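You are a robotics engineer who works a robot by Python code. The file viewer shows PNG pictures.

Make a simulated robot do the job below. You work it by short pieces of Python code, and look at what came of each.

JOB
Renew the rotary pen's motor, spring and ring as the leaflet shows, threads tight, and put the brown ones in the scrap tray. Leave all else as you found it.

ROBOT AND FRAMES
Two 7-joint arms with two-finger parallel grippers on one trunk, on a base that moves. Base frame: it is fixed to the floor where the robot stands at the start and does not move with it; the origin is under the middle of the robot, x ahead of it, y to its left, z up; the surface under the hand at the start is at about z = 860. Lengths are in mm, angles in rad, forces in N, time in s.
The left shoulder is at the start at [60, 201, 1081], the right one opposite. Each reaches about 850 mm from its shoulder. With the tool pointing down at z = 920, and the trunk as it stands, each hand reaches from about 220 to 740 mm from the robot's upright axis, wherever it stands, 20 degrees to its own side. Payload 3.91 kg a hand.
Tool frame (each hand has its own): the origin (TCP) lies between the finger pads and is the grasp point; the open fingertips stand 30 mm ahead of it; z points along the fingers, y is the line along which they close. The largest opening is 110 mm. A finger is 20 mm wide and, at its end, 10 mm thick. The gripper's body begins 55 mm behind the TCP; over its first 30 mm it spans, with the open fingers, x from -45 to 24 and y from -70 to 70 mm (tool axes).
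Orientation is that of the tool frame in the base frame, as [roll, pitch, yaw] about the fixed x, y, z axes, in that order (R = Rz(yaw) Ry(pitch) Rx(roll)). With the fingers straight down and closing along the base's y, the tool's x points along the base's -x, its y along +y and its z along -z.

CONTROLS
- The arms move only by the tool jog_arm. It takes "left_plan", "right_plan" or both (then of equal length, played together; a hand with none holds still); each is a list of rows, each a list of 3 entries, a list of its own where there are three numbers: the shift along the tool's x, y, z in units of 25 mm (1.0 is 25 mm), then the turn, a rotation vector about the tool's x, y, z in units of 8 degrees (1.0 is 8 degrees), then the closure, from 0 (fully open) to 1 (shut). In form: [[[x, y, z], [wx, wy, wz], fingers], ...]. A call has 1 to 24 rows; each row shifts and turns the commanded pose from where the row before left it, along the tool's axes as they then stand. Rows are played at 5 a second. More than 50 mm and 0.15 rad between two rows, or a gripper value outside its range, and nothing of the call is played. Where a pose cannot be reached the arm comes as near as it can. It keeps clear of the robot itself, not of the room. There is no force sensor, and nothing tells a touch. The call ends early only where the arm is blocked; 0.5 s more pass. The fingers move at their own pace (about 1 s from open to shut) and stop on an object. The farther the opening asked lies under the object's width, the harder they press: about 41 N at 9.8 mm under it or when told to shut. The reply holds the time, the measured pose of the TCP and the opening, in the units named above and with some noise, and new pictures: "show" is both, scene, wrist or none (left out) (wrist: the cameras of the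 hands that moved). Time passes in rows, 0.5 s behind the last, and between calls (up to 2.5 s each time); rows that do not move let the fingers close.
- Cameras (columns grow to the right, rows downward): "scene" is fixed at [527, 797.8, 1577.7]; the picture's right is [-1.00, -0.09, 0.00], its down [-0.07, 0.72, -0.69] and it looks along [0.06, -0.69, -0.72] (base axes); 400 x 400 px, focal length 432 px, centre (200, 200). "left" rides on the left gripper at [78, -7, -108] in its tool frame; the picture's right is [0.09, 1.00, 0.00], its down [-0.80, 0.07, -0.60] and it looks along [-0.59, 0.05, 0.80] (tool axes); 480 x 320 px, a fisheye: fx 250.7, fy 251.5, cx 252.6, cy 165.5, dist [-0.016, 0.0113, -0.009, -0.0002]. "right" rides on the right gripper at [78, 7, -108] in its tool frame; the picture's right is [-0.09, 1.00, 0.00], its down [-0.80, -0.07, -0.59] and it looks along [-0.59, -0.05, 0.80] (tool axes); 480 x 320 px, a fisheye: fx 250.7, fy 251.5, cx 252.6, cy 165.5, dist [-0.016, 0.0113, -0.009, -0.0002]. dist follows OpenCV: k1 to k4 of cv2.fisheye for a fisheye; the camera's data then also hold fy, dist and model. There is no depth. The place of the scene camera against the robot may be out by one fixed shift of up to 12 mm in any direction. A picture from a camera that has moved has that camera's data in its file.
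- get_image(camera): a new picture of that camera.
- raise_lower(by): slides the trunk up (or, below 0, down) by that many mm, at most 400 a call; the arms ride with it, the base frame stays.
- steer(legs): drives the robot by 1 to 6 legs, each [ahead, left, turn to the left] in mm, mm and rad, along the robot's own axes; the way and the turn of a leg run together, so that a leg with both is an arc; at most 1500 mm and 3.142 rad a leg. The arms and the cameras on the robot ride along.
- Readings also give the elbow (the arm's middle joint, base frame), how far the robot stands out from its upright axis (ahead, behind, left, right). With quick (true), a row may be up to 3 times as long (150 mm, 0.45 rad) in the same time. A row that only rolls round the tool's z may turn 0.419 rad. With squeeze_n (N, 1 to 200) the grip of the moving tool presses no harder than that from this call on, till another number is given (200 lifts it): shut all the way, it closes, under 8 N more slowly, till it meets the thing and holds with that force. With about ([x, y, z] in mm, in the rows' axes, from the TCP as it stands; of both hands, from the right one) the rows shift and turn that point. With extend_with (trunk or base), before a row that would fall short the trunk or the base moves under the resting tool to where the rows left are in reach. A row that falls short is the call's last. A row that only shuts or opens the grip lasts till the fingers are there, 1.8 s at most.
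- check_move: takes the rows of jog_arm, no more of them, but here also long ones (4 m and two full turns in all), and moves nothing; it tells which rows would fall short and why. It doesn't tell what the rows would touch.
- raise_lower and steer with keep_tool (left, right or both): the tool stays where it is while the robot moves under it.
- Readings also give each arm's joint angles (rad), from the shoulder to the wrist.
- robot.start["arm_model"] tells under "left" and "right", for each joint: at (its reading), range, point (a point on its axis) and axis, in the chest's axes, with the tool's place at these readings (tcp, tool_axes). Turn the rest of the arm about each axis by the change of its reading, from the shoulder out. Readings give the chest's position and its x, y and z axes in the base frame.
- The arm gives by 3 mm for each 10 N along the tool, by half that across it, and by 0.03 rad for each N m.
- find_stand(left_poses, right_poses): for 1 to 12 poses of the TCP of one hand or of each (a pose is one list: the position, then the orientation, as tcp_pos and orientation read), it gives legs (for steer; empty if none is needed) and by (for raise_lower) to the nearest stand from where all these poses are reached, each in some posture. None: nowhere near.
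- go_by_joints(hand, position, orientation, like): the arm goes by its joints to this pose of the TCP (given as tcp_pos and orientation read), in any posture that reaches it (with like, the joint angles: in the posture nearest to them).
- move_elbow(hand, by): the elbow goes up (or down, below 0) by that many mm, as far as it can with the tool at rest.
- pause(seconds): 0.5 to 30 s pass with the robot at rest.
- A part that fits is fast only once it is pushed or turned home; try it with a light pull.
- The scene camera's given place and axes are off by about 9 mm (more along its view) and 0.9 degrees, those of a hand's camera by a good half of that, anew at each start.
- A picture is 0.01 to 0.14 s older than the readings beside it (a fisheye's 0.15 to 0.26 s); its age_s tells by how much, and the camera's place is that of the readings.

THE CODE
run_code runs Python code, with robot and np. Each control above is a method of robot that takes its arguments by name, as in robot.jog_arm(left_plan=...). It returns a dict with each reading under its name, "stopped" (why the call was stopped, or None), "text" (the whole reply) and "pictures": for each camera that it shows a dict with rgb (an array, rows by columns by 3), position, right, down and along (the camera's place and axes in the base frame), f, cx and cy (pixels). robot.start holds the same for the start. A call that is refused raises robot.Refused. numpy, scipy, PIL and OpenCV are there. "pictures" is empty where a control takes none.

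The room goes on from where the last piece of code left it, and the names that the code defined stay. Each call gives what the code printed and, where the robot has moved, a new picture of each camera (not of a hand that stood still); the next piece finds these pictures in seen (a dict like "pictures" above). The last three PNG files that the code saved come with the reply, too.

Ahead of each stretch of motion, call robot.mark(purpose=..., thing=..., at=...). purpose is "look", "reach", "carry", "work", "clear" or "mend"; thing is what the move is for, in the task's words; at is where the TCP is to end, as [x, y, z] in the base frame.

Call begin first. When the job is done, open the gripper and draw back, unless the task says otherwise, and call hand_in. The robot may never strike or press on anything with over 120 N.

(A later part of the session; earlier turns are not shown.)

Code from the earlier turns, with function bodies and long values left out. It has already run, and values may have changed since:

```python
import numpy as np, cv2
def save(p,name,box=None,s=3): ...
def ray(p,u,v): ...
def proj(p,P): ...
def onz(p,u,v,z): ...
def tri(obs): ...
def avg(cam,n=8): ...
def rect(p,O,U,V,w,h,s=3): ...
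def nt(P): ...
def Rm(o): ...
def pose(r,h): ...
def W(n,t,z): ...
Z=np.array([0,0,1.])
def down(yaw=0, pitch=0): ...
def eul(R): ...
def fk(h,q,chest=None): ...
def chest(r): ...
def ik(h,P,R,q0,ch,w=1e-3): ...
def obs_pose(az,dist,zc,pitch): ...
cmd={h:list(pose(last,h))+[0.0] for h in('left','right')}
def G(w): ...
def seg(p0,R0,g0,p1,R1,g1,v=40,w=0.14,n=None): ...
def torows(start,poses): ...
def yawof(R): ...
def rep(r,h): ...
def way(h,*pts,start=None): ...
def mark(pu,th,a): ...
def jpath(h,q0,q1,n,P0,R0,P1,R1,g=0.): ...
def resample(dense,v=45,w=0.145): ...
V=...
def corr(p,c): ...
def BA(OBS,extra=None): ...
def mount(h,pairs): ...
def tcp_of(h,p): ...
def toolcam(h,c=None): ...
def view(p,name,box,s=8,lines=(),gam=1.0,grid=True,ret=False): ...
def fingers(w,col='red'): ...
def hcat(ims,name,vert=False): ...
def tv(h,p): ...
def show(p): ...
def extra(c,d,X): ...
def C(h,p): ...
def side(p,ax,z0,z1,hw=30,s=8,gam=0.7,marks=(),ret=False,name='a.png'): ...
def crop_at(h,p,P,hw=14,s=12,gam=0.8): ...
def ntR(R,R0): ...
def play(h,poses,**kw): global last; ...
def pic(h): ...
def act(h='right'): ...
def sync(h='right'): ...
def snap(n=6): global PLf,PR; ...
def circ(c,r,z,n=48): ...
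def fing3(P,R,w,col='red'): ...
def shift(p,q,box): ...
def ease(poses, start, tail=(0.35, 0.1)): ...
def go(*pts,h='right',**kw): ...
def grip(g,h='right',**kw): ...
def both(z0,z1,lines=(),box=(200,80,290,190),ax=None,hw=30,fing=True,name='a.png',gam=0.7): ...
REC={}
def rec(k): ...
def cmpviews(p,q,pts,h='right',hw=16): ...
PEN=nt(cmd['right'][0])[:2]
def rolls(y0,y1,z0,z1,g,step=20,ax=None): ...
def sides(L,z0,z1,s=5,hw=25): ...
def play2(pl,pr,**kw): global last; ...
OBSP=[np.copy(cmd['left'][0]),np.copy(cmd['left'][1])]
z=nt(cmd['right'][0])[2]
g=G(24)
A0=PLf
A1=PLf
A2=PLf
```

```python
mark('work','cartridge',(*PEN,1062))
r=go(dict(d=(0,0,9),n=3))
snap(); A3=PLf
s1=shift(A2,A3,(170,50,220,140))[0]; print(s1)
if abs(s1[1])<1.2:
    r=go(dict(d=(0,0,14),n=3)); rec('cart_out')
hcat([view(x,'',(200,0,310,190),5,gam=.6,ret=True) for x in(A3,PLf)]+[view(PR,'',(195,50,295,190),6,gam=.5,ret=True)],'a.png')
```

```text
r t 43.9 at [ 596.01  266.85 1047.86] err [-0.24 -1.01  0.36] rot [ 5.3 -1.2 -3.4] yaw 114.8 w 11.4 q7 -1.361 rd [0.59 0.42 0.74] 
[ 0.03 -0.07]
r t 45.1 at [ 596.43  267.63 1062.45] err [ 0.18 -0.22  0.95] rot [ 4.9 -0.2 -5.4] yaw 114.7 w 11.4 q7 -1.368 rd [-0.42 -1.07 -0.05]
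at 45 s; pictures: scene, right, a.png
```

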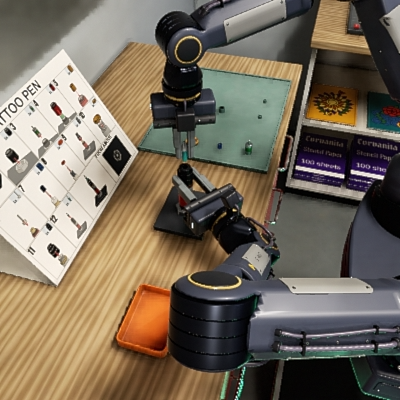

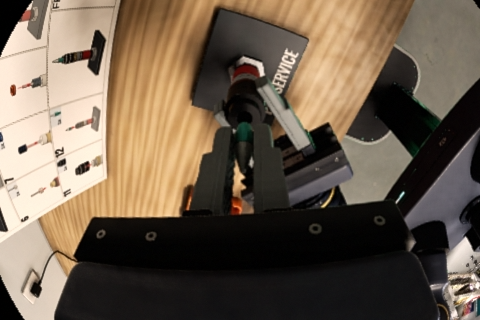

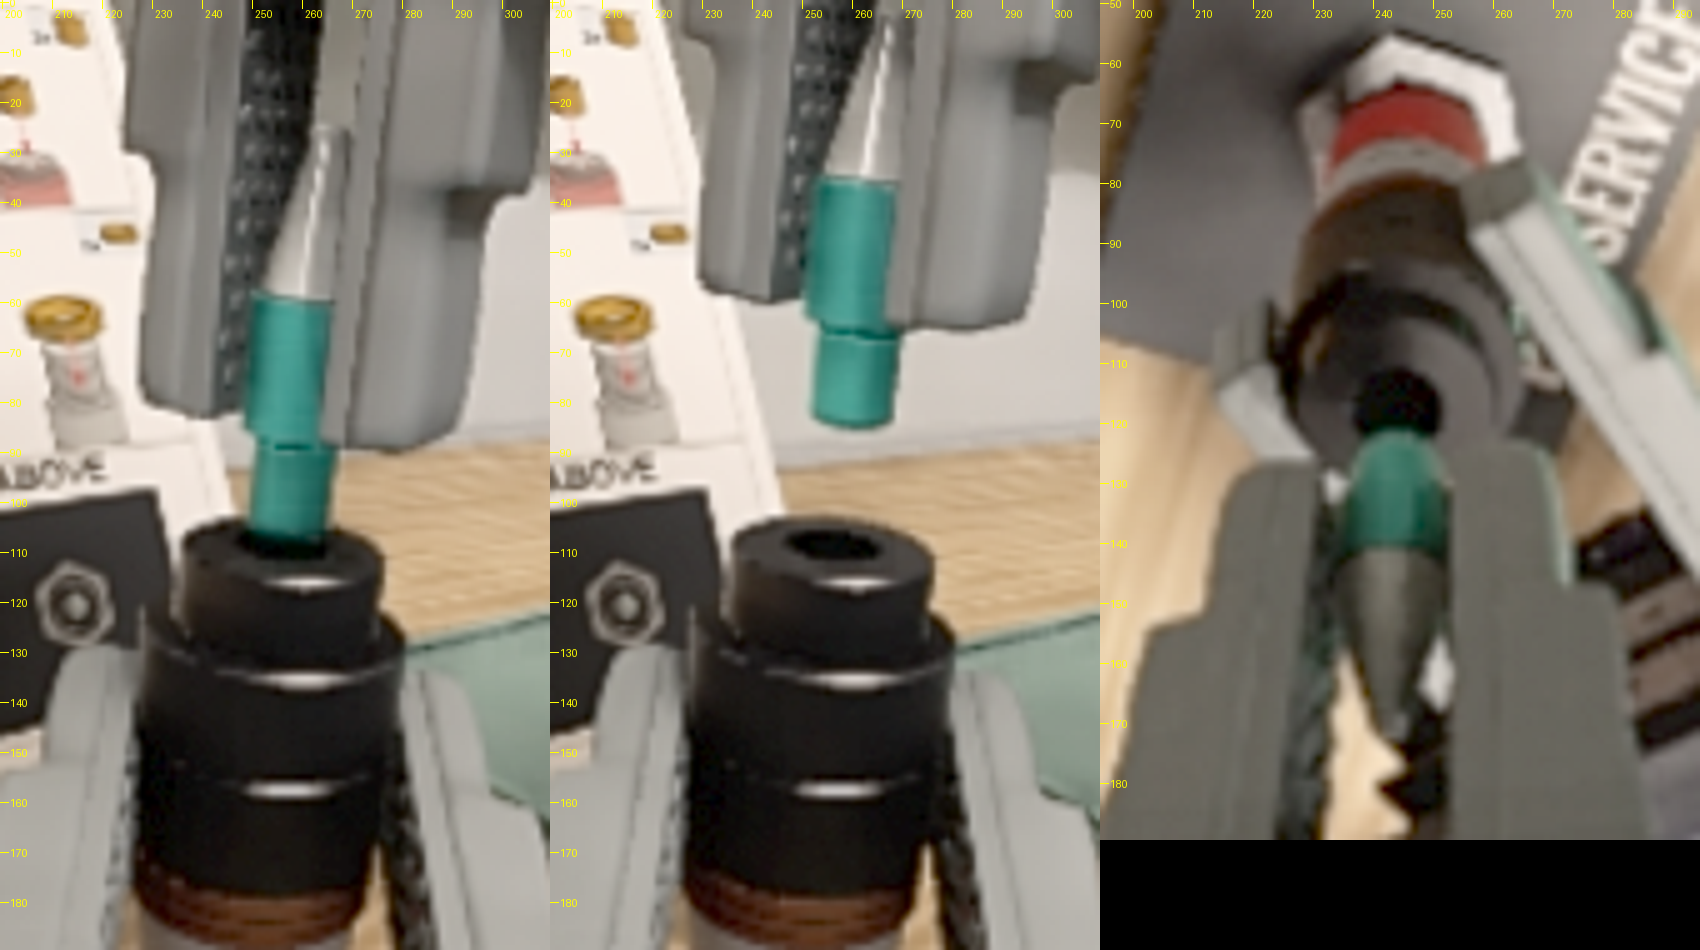

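```python
def flow(pts,y1,g=None,r=45,v=42,h='right',y0=None,yspan=(0.05,0.9),gspan=(0.1,0.6),vend=10):
    # rounded polyline through bench-axes points, turning to yaw y1 on the way, slowing at both ends
    c=cmd[h]; Ps=[nt(c[0])]+[np.array(p,float) for p in pts]; D=[Ps[0]]
    for i in range(1,len(Ps)-1):
        a,b,e=Ps[i-1],Ps[i],Ps[i+1]; la,le=np.linalg.norm(b-a),np.linalg.norm(e-b)
        A=b+(a-b)/la*min(r,la*(0.6 if i==1 else .5)); E=b+(e-b)/le*min(r,le*(0.6 if i==len(Ps)-2 else .5))
        D+=[(1-s)**2*A+2*s*(1-s)*b+s*s*E for s in np.linspace(0,1,12)]
    D=np.array(D+[Ps[-1]]); L=np.r_[0,np.cumsum(np.linalg.norm(np.diff(D,axis=0),axis=1))]; tot=L[-1]
    if y0 is None: y0=YAW[0]
    s=np.linspace(0,tot,1500); vv=np.minimum(v,np.minimum(np.sqrt(12**2+2*14*s),np.sqrt(vend**2+2*9*(tot-s))))
    tt=np.r_[0,np.cumsum(np.diff(s)/vv[1:])]
    n=int(np.ceil(max(tt[-1],abs(y1-y0)/8.2/(yspan[1]-yspan[0])))); out=[]
    for k in np.arange(1,n+1)/n:
        sk=np.interp(k*tt[-1],tt,s); p=[np.interp(sk,L,D[:,j]) for j in range(3)]
        y=y0+(y1-y0)*np.clip((k-yspan[0])/(yspan[1]-yspan[0]),0,1)
        gg=c[2] if g is None else (g if k>gspan[0] else c[2])
        out.append((W(*p),down(y),gg))
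    YAW[0]=y1
    return ease(out,c)
YAW=[115]
mark('carry','cartridge',(617,-135,945))
pr=flow([(596,267,1075),(617,-135,1010),(617,-135,945)],20,r=80)
L0=cmd['left']
pl=[(L0[0],L0[1],0.0)]*3+ease(seg(L0[0],L0[1],0.,OBSP[0],OBSP[1],0.,v=16),L0)
print(len(pr),len(pl))
r=play2(pl,pr)
snap(); V['RJ']=('right',PR); V['LJ']=('left',PLf)
BIG=np.array([616.8,-135.5])
view(C('right',PR),'a.png',(205,60,285,160),10,[(circ(BIG,7.5,864),'red'),(circ(BIG,7.5,878),'red')],0.8)
```

```text
16 10
l t 48.7 at [519.36 324.9  954.49] err [-1.82  0.25 -0.23] rot [-0.6  3.4 -2.6] w 109.9 rd [ 0.73 -0.74  0.61] 
r t 48.7 at [ 617.44 -135.92  945.59] err [ 0.46 -0.92  0.59] rot [-1.3 -0.3  1.8] w 11.4 rd [-0.95  0.26 -0.69]
at 49 s; pictures: scene, right, left, a.png
```

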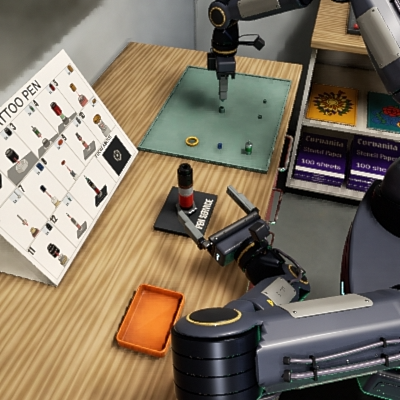

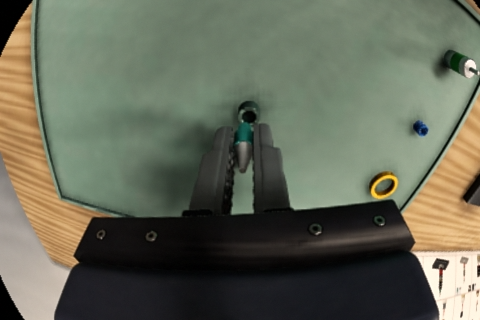

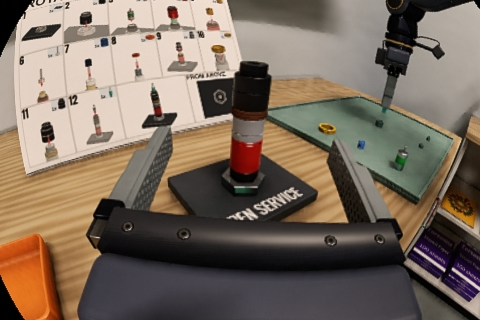

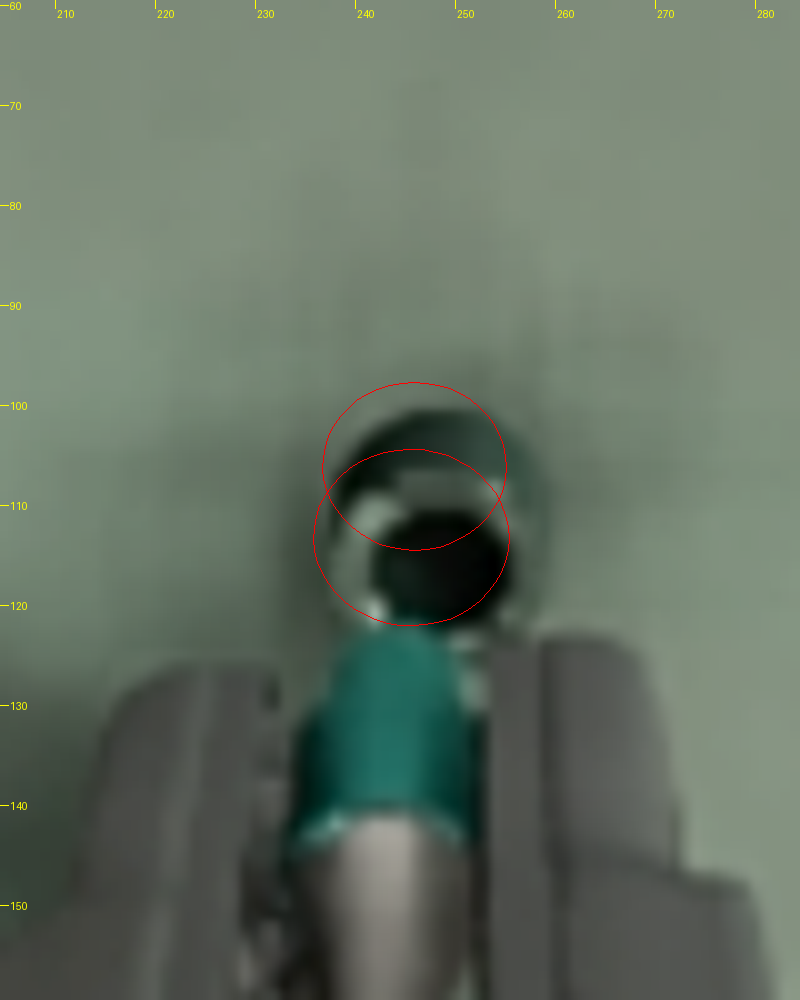

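```python
PLf=avg('left',24); scB=avg('scene',24)
a=side(C('left',PLf),BIG,855,935,25,11,0.9,ret=True); b=side(C('scene',scB),BIG,855,935,25,11,0.9,ret=True)
c=side(C('left',REC['cart_out']['L']),PEN,985,1065,25,11,0.7,ret=True)
hcat([a,b,c],'a.png')
tc=toolcam('right')
def onzt(u,v,z): d=ray(tc,u,v); return tc['position']+d*(z-tc['position'][2])/d[2]
for zt in(64,66,68,70): print(zt,onzt(248.6,116.4,zt))
for zt in(79,81,83): print('base edge',zt,onzt(248.5,100.4,zt))
for zt in(43,45,47): print('stem edge',zt,onzt(243.8,121.8,zt))
```

```text
64 [-0.61  2.91 64.  ]
66 [-1.55  2.81 66.  ]
68 [-2.5  2.7 68. ]
70 [-3.45  2.59 70.  ]
base edge 79 [ 6.46  3.42 79.  ]
base edge 81 [ 5.66  3.32 81.  ]
base edge 83 [ 4.87  3.23 83.  ]
stem edge 43 [ 5.64  0.42 43.  ]
stem edge 45 [ 4.64  0.27 45.  ]
stem edge 47 [ 3.65  0.12 47.  ]
at 49 s; pictures: a.png
```

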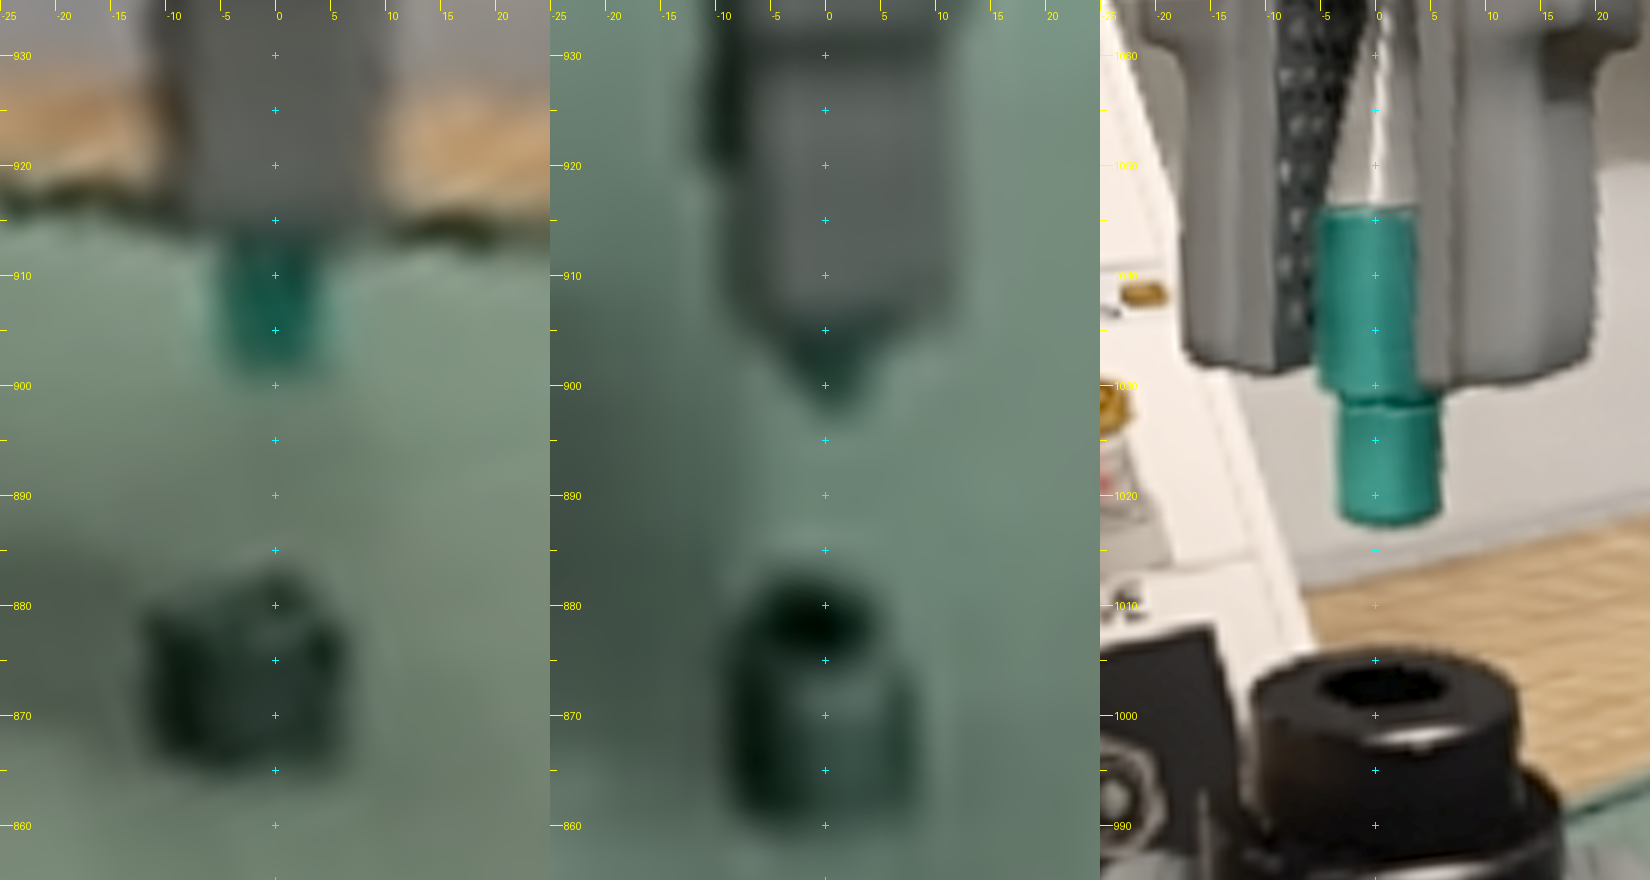

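```python
def nudge(dx,dy,dz,h='right',v=8,n=None,**kw):
    c=cmd[h]; p=c[0]+dx*c[1][:,0]+dy*c[1][:,1]+dz*Z
    return go(dict(p=nt(p),v=v,**({'n':n} if n else {})),h=h,**kw)
def tcirc(x,y,r,z,n=48): return [(x+r*np.cos(a),y+r*np.sin(a),z) for a in np.linspace(0,2*np.pi,n+1)]
mark('carry','cartridge',(618.2,-132.4,912))
r=nudge(-2.2,2.5,-18.5)
snap(); PLf=avg('left',16)
a=view(tv('right',PR),'',(215,95,275,165),12,[(tcirc(0.3,0.3,4.8,44),'red'),(tcirc(0.3,0.3,8.6,47.5),'yellow'),(tcirc(0.3,0.3,8.6,61),'yellow')],0.8,ret=True)
b=side(C('left',PLf),BIG,855,915,25,12,0.9,ret=True); hcat([a,b],'a.png')
```

```text
r t 49.8 at [ 616.63 -133.57  926.32] err [-1.54 -1.68 -0.18] rot [-3.2  0.2  3.8] yaw 20.2 w 11.4 q7 -0.698 rd [0.3  1.23 1.28]
at 50 s; pictures: scene, right, a.png
```

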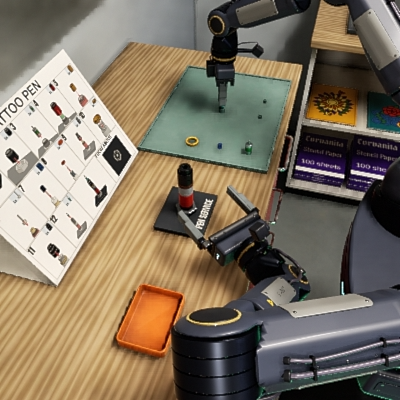

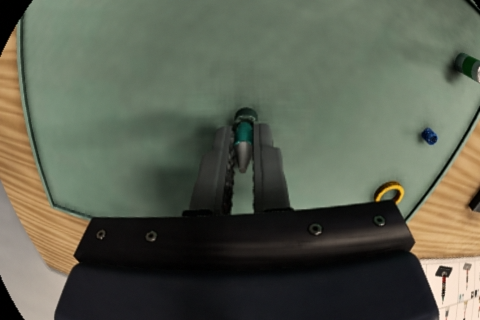

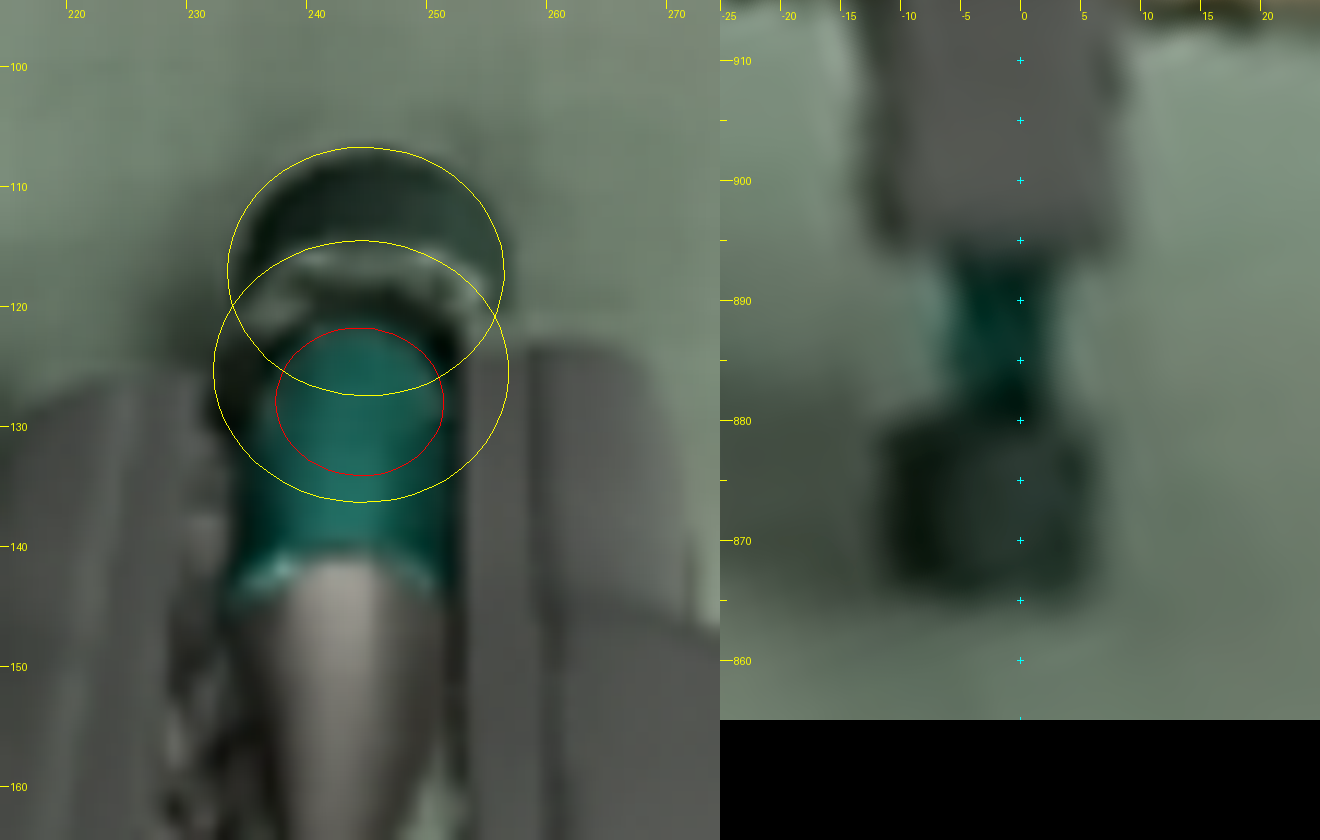

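```python
c=cmd['right']; p1=nt(c[0]-0.6*c[1][:,0]+0.6*c[1][:,1]-1.5*Z)
r=go(dict(p=p1,n=1),dict(p=p1-[0,0,12.5],v=4.5))
snap(); PLf=avg('left',16)
a=view(tv('right',PR),'',(215,95,275,165),12,[(tcirc(0.3,0.3,8.6,33.5),'yellow'),(tcirc(0.3,0.3,8.6,47),'yellow')],0.8,ret=True)
b=side(C('left',PLf),BIG,855,915,25,12,0.9,ret=True); hcat([a,b],'a.png')
```

```text
r t 51.3 at [ 617.77 -131.6   913.43] err [-0.74 -0.49  0.93] rot [-3.5 -1.3  3.8] yaw 20.2 w 11.4 q7 -0.696 rd [-0.28 -1.65 -0.43]
at 51 s; pictures: scene, right, a.png
```

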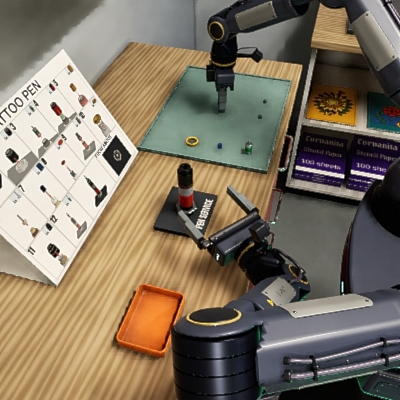

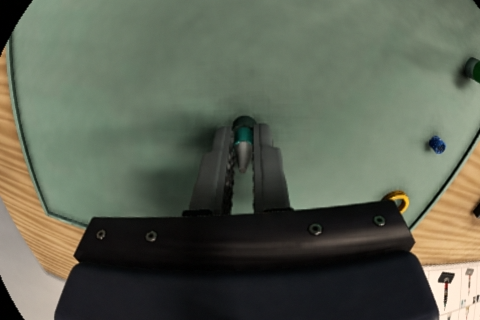

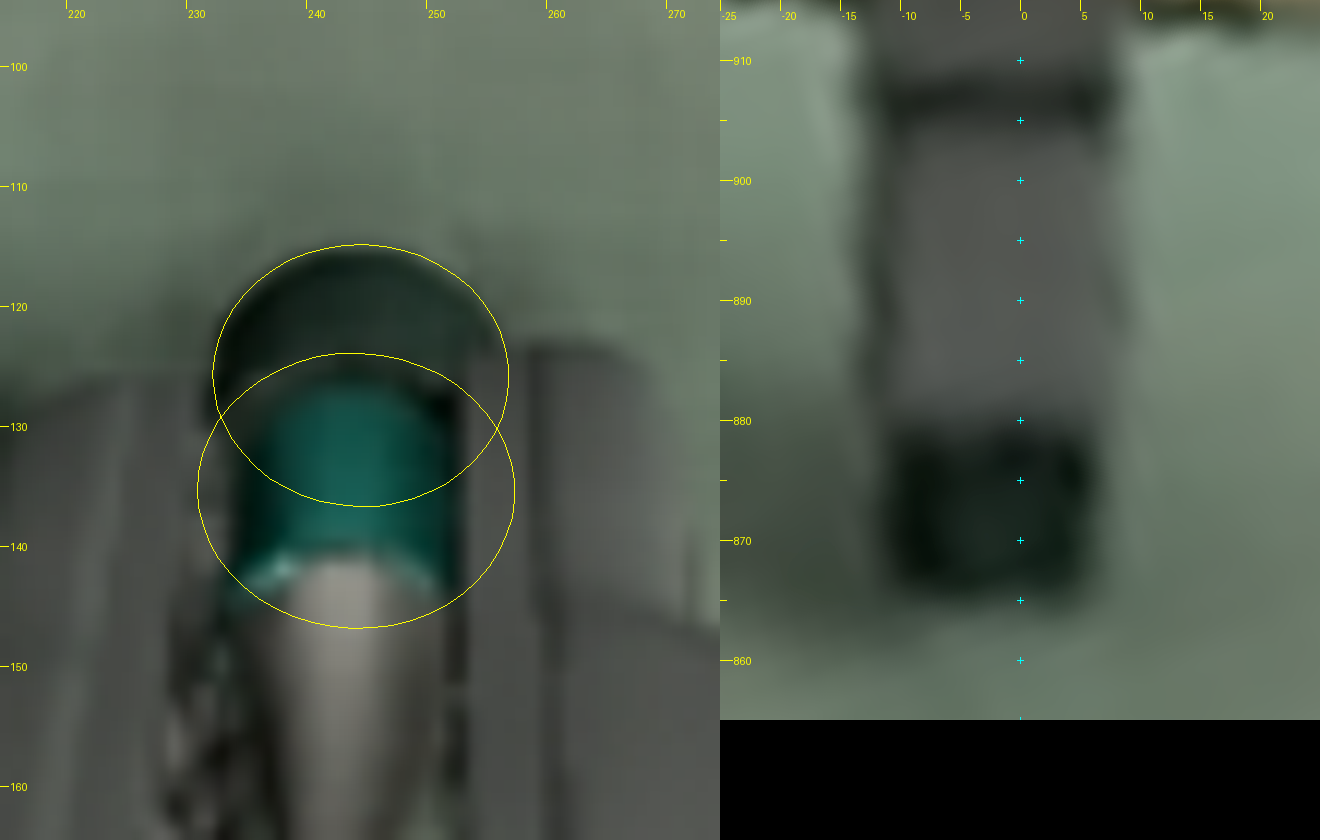

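```python
r=go(dict(d=(0,0,-1),n=1)); rec('cart_park')
mark('clear','cartridge',nt(cmd['right'][0])+[0,0,50])
r=grip(G(28)); rec('cart_rel')
p=nt(cmd['right'][0])
mark('reach','grip',(*PEN,998))
pr=flow([p+[0,0,90],(*PEN,1085),(*PEN,998)],-140,g=G(48),r=42,yspan=(0.15,0.88),gspan=(0.2,0)); print(len(pr))
r=play('right',pr)
snap(); V['RK']=('right',PR)
both(930,1030,[(circ(PEN,12,1002.7),'yellow'),(circ(PEN,16,992.7),'yellow')],box=(195,90,295,200),hw=40,gam=.55)
```

```text
r t 51.7 at [ 617.87 -131.66  913.37] err [-0.64 -0.54  1.87] rot [-4.3  0.5  3.6] yaw 20.2 w 11.4 q7 -0.695 rd [-0.38 -1.6  -0.37] 
r t 52.5 at [ 617.81 -132.95  911.51] err [-0.71 -1.84  0.01] rot [ 0.2 -5.4  3.1] yaw 20.2 w 28.0 q7 -0.698 rd [-0.78  0.63 -0.61] 
29
r t 57.8 at [ 596.09  266.08 1030.69] err [-0.22 -1.8   2.98] rot [-1.9  0.1 -1.3] yaw -140.1 w 47.6 q7 2.627 rd [ 0.14 -0.8  -0.99] 
r t 59.1 at [596.34 267.58 998.14] err [ 0.03 -0.3   0.14] rot [-2.2  0.6  3.6] yaw -139.8 w 47.6 q7 2.613 rd [-1.22  0.65  2.06]
at 59 s; pictures: scene, right, a.png
```

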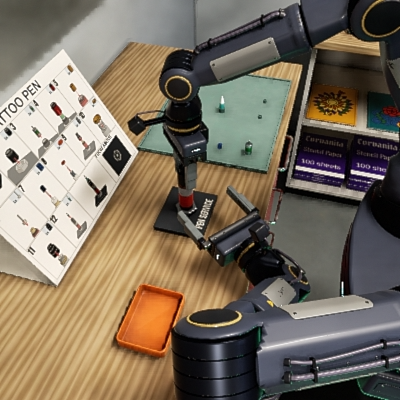

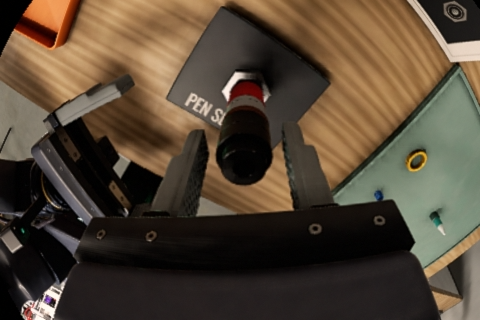

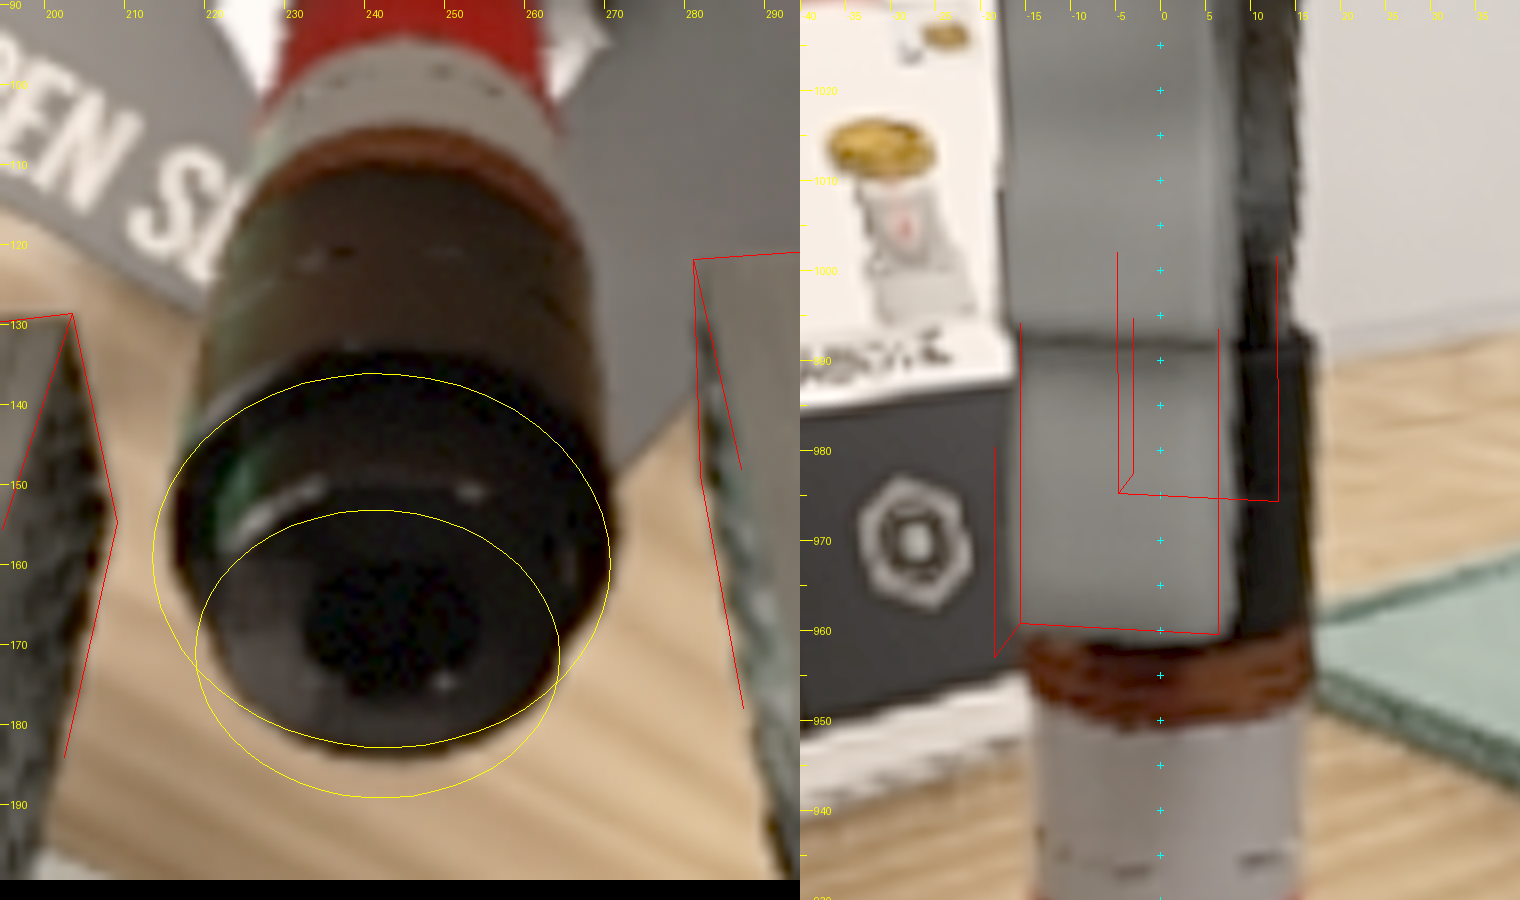

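```python
LK=PLf
p=cmd['right'][0]+0.4*cmd['right'][1][:,1]; PEN=nt(p)[:2]; print(PEN)
mark('work','grip',(*PEN,999))
r=play('right',[(p,cmd['right'][1],G(44)),(p,cmd['right'][1],1.0)])
rec('grip_grip')
r=play('right',ease(rolls(-140,-38,998,998.6,1.0,step=12),cmd['right'])); YAW[0]=-38
snap(); V['RL']=('right',PR)
hcat(sides([LK,REC['grip_grip'],PLf],870,1020,6)+[view(PR,'',(195,70,295,200),6,gam=.6,ret=True)],'a.png')
```

```text
[596.57 267.57]
r t 60.5 at [596.98 267.04 999.59] err [ 0.41 -0.53  1.59] rot [ 1.4 -2.4 -3.9] yaw -140.2 w 31.8 q7 2.618 rd [-1.35  1.18  0.51] 
r t 63.3 at [ 596.88  267.33 1000.92] err [ 0.33 -0.23  2.32] rot [-3.  -2.8 -4.9] yaw -38.3 w 31.4 q7 1.084 rd [-0.75 -0.25 -0.22]
at 63 s; pictures: scene, right, a.png
```

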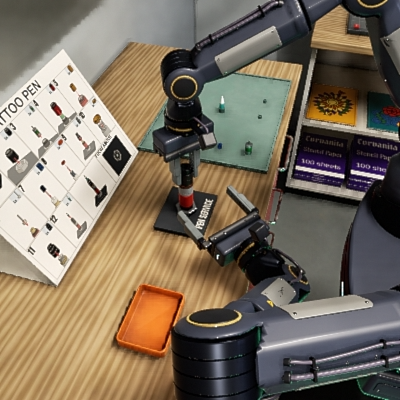

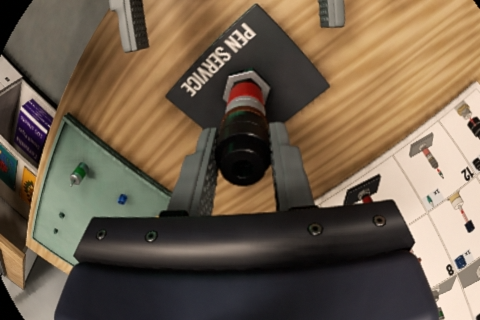

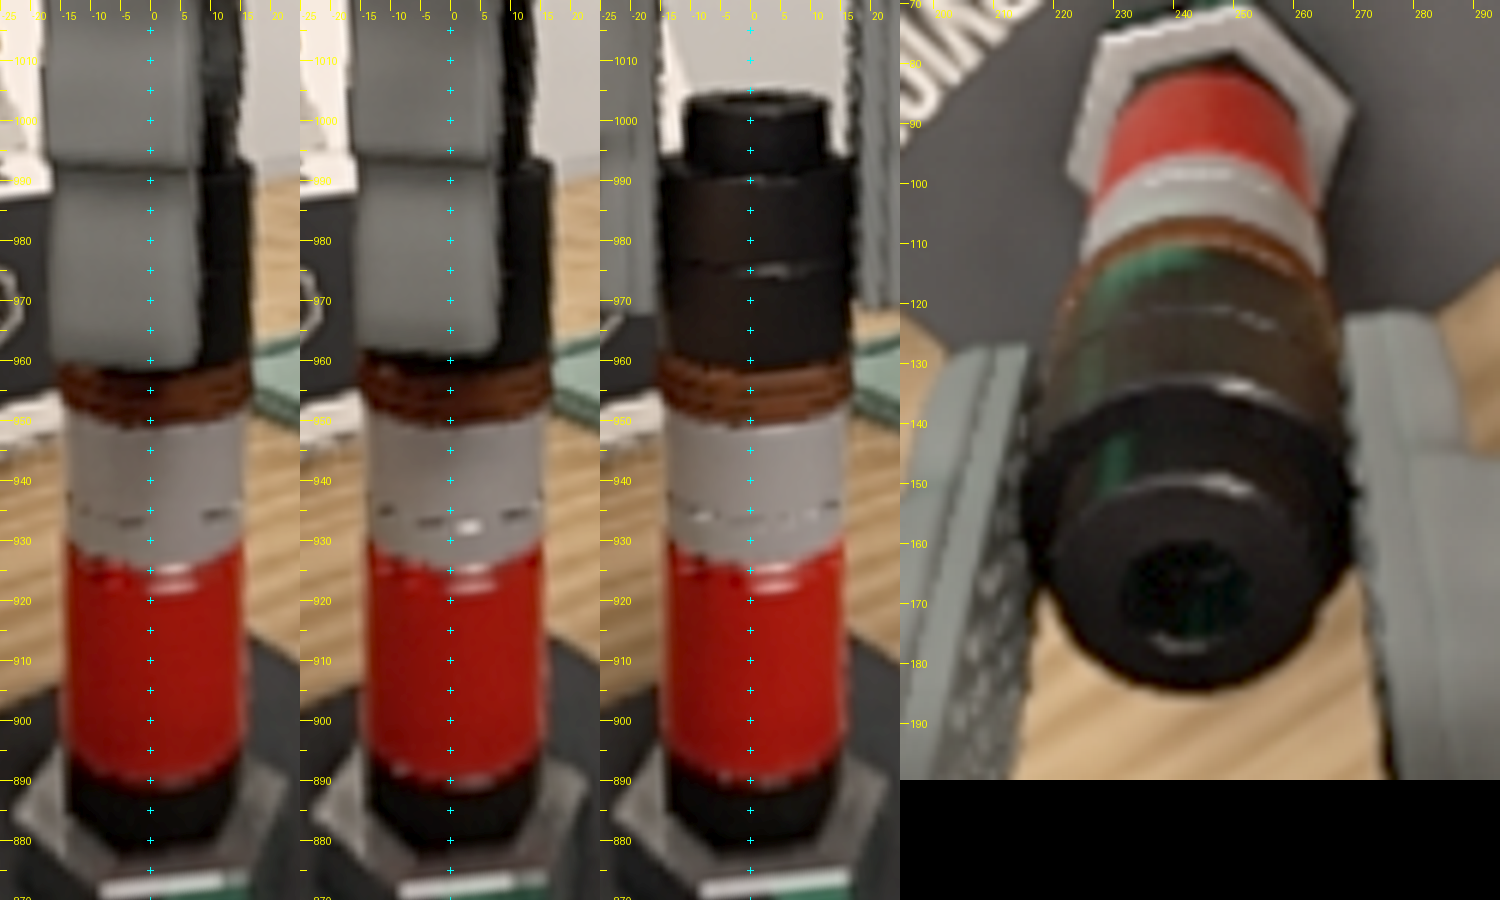

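```python
r=play('right',ease(rolls(-38,200,998.6,1001,1.0,step=16),cmd['right'])); YAW[0]=200
snap(); V['RM']=('right',PR)
hcat(sides([REC['grip_grip'],PLf],870,1020,6)+[view(PR,'',(195,70,295,200),6,gam=.5,ret=True)],'a.png')
```

```text
r t 66.9 at [ 595.12  266.48 1002.91] err [-1.41 -1.08  1.91] rot [ 6.1  5.7 -0. ] yaw -160.0 w 31.4 q7 -2.681 rd [ 1.   -0.51  0.29]
at 67 s; pictures: scene, right, a.png
```

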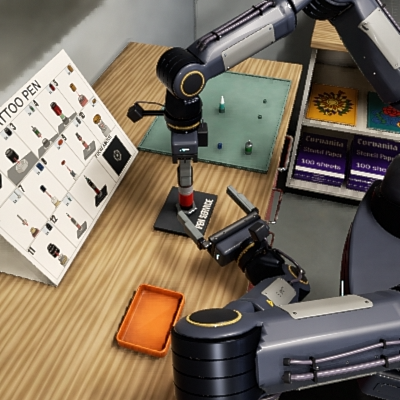

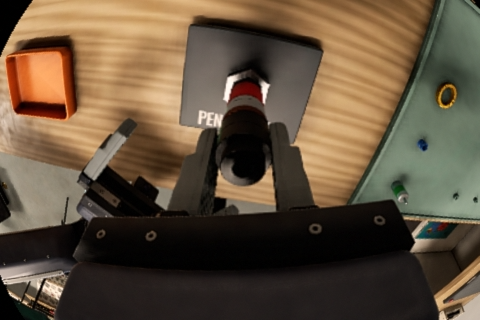

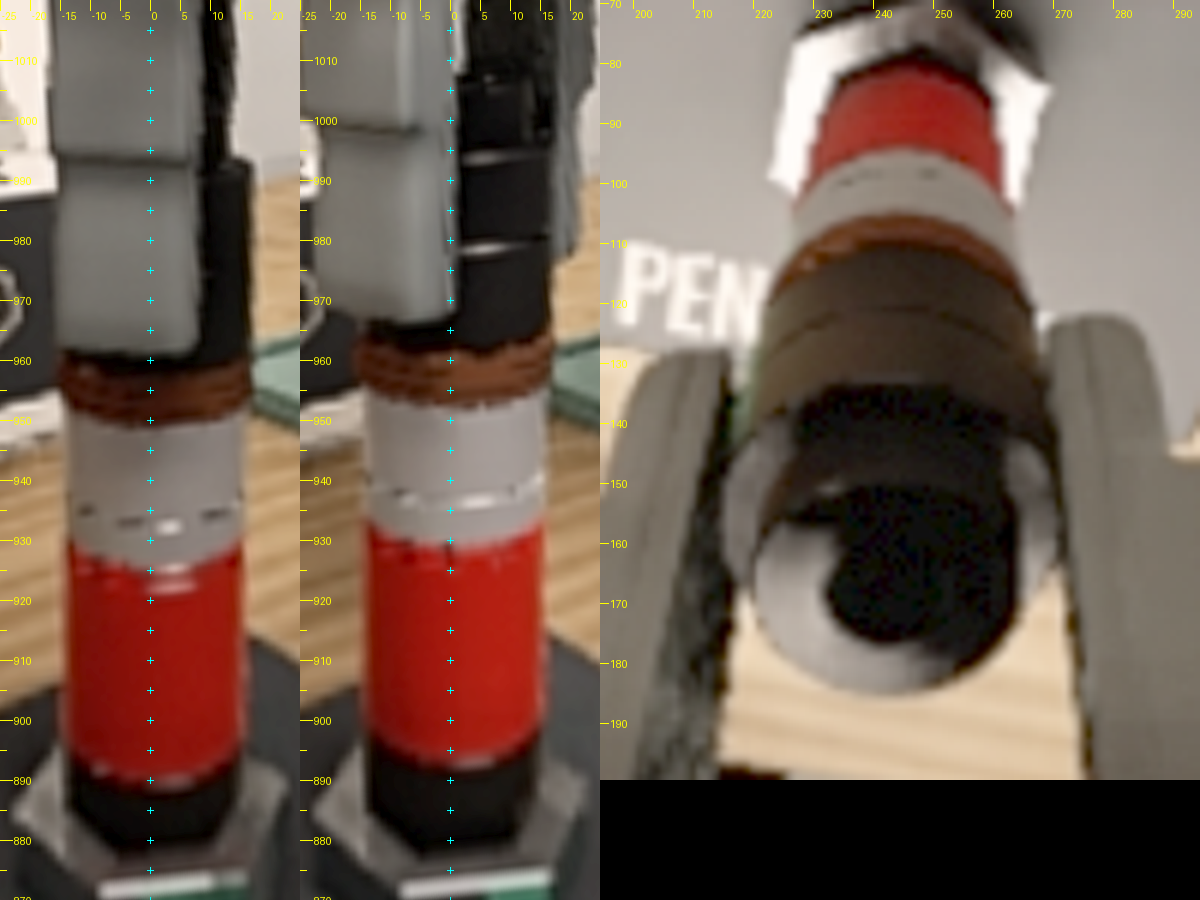

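```python
PLf=avg('left',24)
hcat([side(C('left',x),PEN,865,915,25,14,0.45,ret=True) for x in(REC['grip_grip']['L'],PLf)],'a.png')
hcat([side(C('left',x),PEN,940,1012,22,11,0.45,ret=True) for x in(LK,V['LJ'][1],PLf)],'b.png')
```

```text
at 67 s; pictures: a.png, b.png
```

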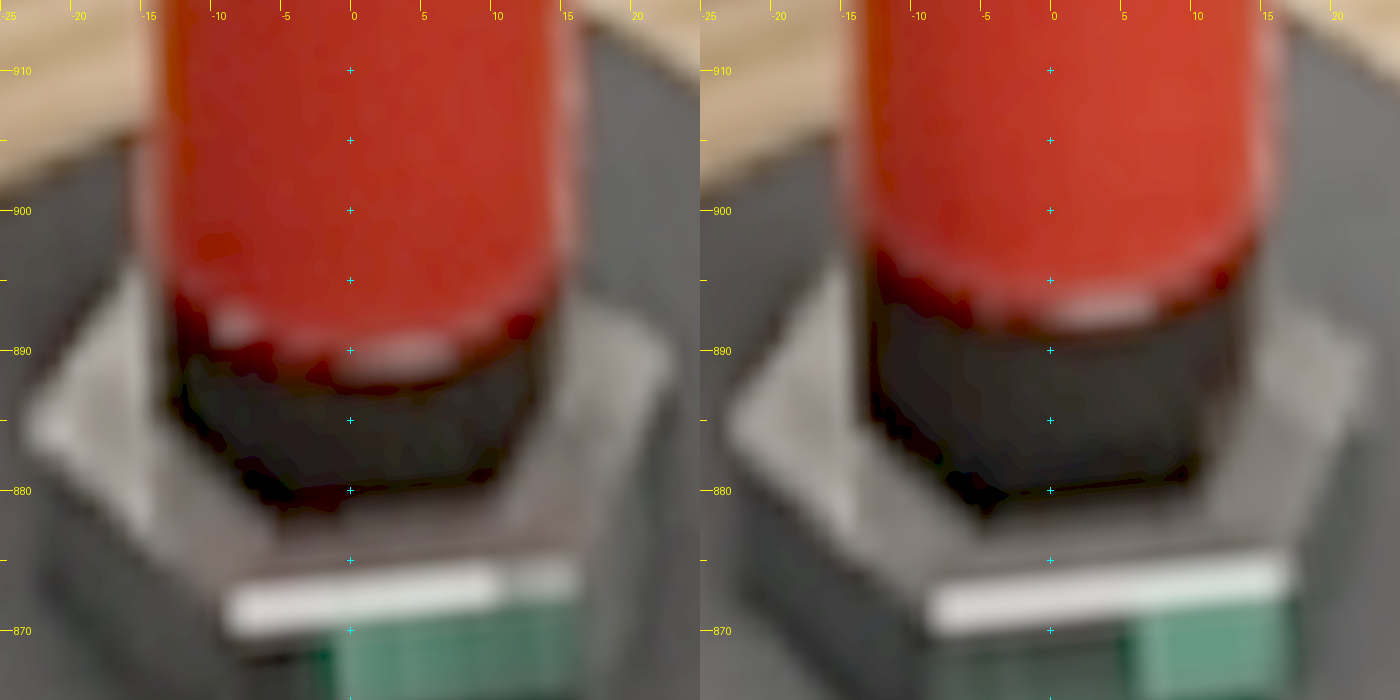

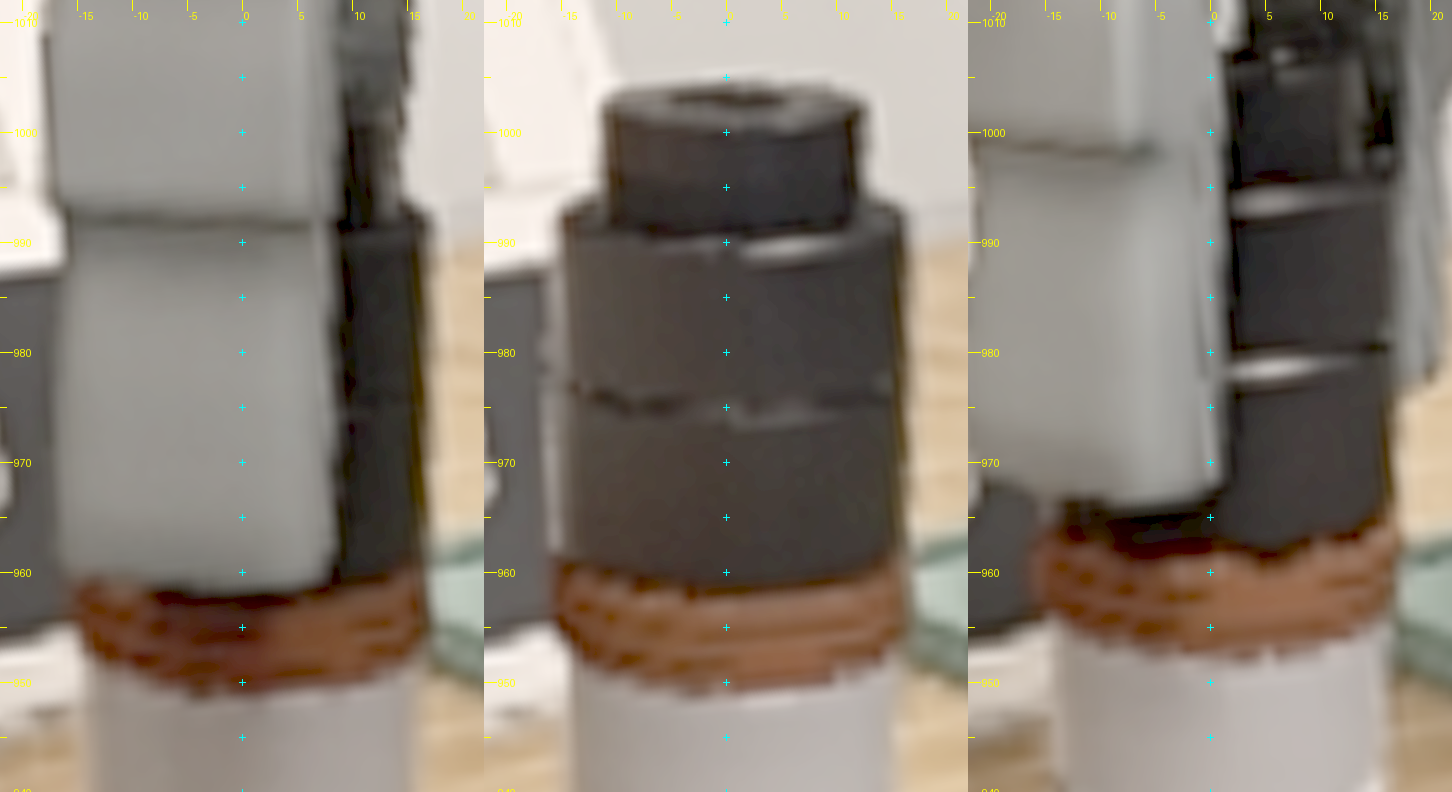

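```python
def hold(g,n=1): return [(cmd['right'][0],cmd['right'][1],g)]*n
def rewind(y0,y1,z0,z1,wopen):
    # open, wind the wrist back, shut again
    g=G(wopen); a=(W(*PEN,z0),down(y0),g); rr=rolls(y0,y1,z0,z1,g,step=23.5,ax=PEN)
    YAW[0]=y1
    return [a]+rr+[(rr[-1][0],rr[-1][1],1.0)]
def turn(y0,y1,z0,z1,step=18):
    YAW[0]=y1; return ease(rolls(y0,y1,z0,z1,1.0,step=step,ax=PEN),(W(*PEN,z0),down(y0),1.0))
mark('work','grip',(*PEN,1001))
r=play('right',[(W(*PEN,999),down(200),1.),(W(*PEN,997.5),down(200),1.),(W(*PEN,997.3),down(200),1.)]+rewind(200,-150,997.3,999,42))
snap(); B0=PLf
r=play('right',turn(-150,205,999,1001.5))
snap()
hcat([side(C('left',x),PEN,875,1012,22,7,0.5,ret=True) for x in(V['LJ'][1],B0,PLf)],'a.png')
```

```text
r t 72.3 at [ 596.75  267.73 1001.28] err [0.2  0.17 2.28] rot [3.9 2.9 3.3] yaw -149.8 w 32.0 q7 2.763 rd [-0.08 -0.86  1.82] 
r t 77.0 at [ 595.7   265.71 1002.64] err [-0.85 -1.86  1.14] rot [ 6.4  1.4 -1.9] yaw -155.1 w 32.0 q7 -2.759 rd [0.73 0.82 0.76]
at 77 s; pictures: scene, right, a.png
```

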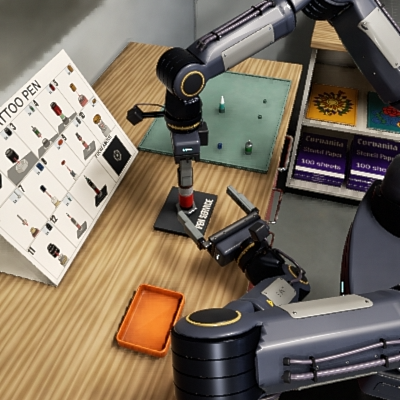

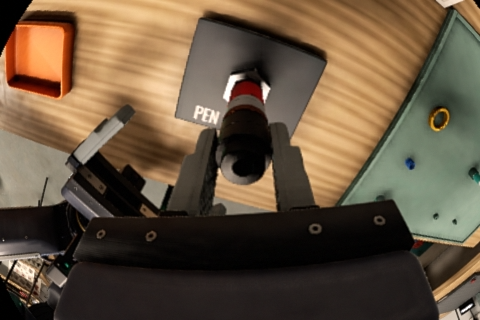

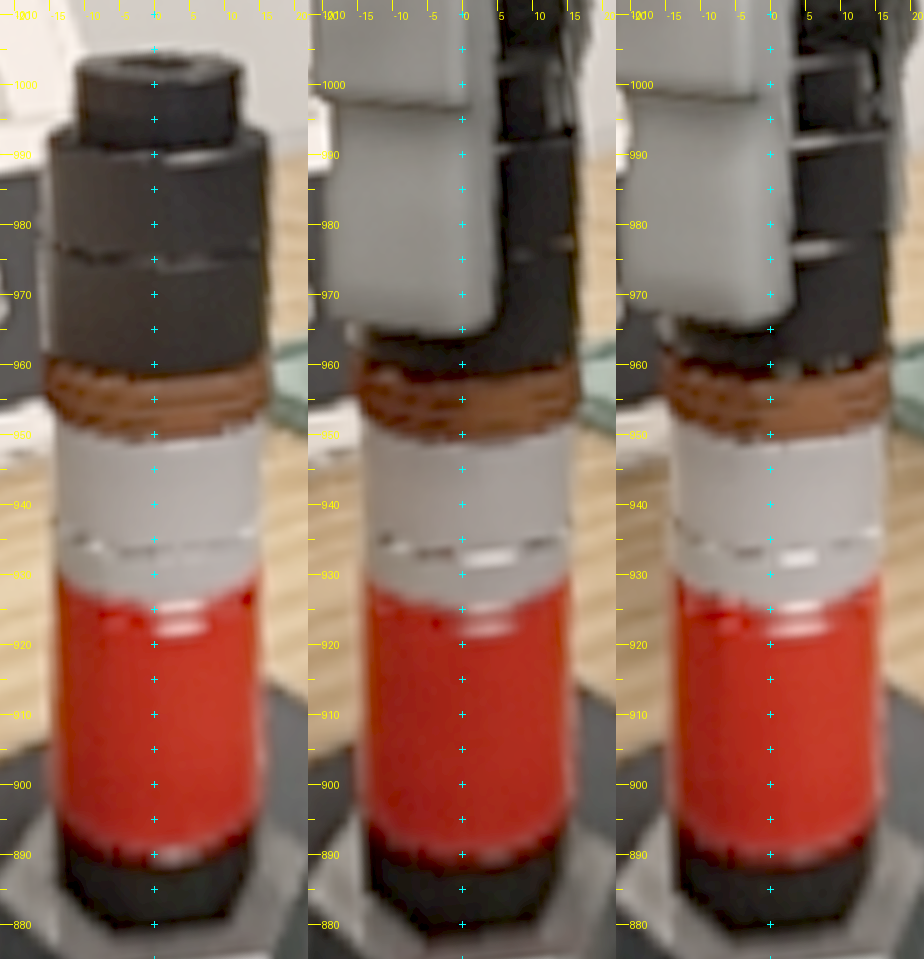

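```python
def penrise(ref,cur,ax=None,z=(884,900)):
    # vertical shift (mm) of a band of the pen in the left view
    q=C('left',ref); ax=PEN if ax is None else ax
    u,v1=proj(q,W(*ax,z[0])); u,v0=proj(q,W(*ax,z[1])); 
    a=ref['rgb'].astype(float)[int(v0):int(v1)+1,int(u)-5:int(u)+6].mean(1)
    best=[]
    for s in np.arange(-14,6,0.1):
        M=np.float32([[1,0,0],[0,1,-s]]); b=cv2.warpAffine(cur['rgb'],M,(480,320),flags=cv2.INTER_LINEAR).astype(float)[int(v0):int(v1)+1,int(u)-5:int(u)+6].mean(1)
        aa=a-a.mean(0);bb=b-b.mean(0); best.append(((aa*bb).sum()/np.sqrt((aa**2).sum()*(bb**2).sum()),s))
    cc,s=max(best); return -s*(z[1]-z[0])/(v1-v0),cc
LSEAT=V['LJ'][1]
print(penrise(LSEAT,PLf,z=(915,935)))
r=go(dict(d=(0,0,4.5),n=2)); snap(); pr_=penrise(LSEAT,PLf,z=(915,935)); print(pr_)
B1=PLf
if pr_[0]<0.7:
    rec('grip_free'); r=go(dict(d=(0,0,30),v=8)); rec('grip_out')
hcat([side(C('left',x),PEN,875,1050,25,6,0.5,ret=True) for x in(B1,PLf)]+[view(PR,'',(195,70,295,200),6,gam=.5,ret=True)],'a.png')
```

```text
(np.float64(0.10885831139927817), np.float64(0.9889483589570505))
r t 77.9 at [ 595.8   268.16 1009.07] err [-0.75  0.59  3.07] rot [ 5.5  2.9 -2.8] yaw -155.2 w 32.0 q7 -2.763 rd [ 0.69 -1.41 -1.07] 
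(np.float64(5.007482324364359), np.float64(0.9377297601190042))
at 78 s; pictures: scene, right, a.png
```

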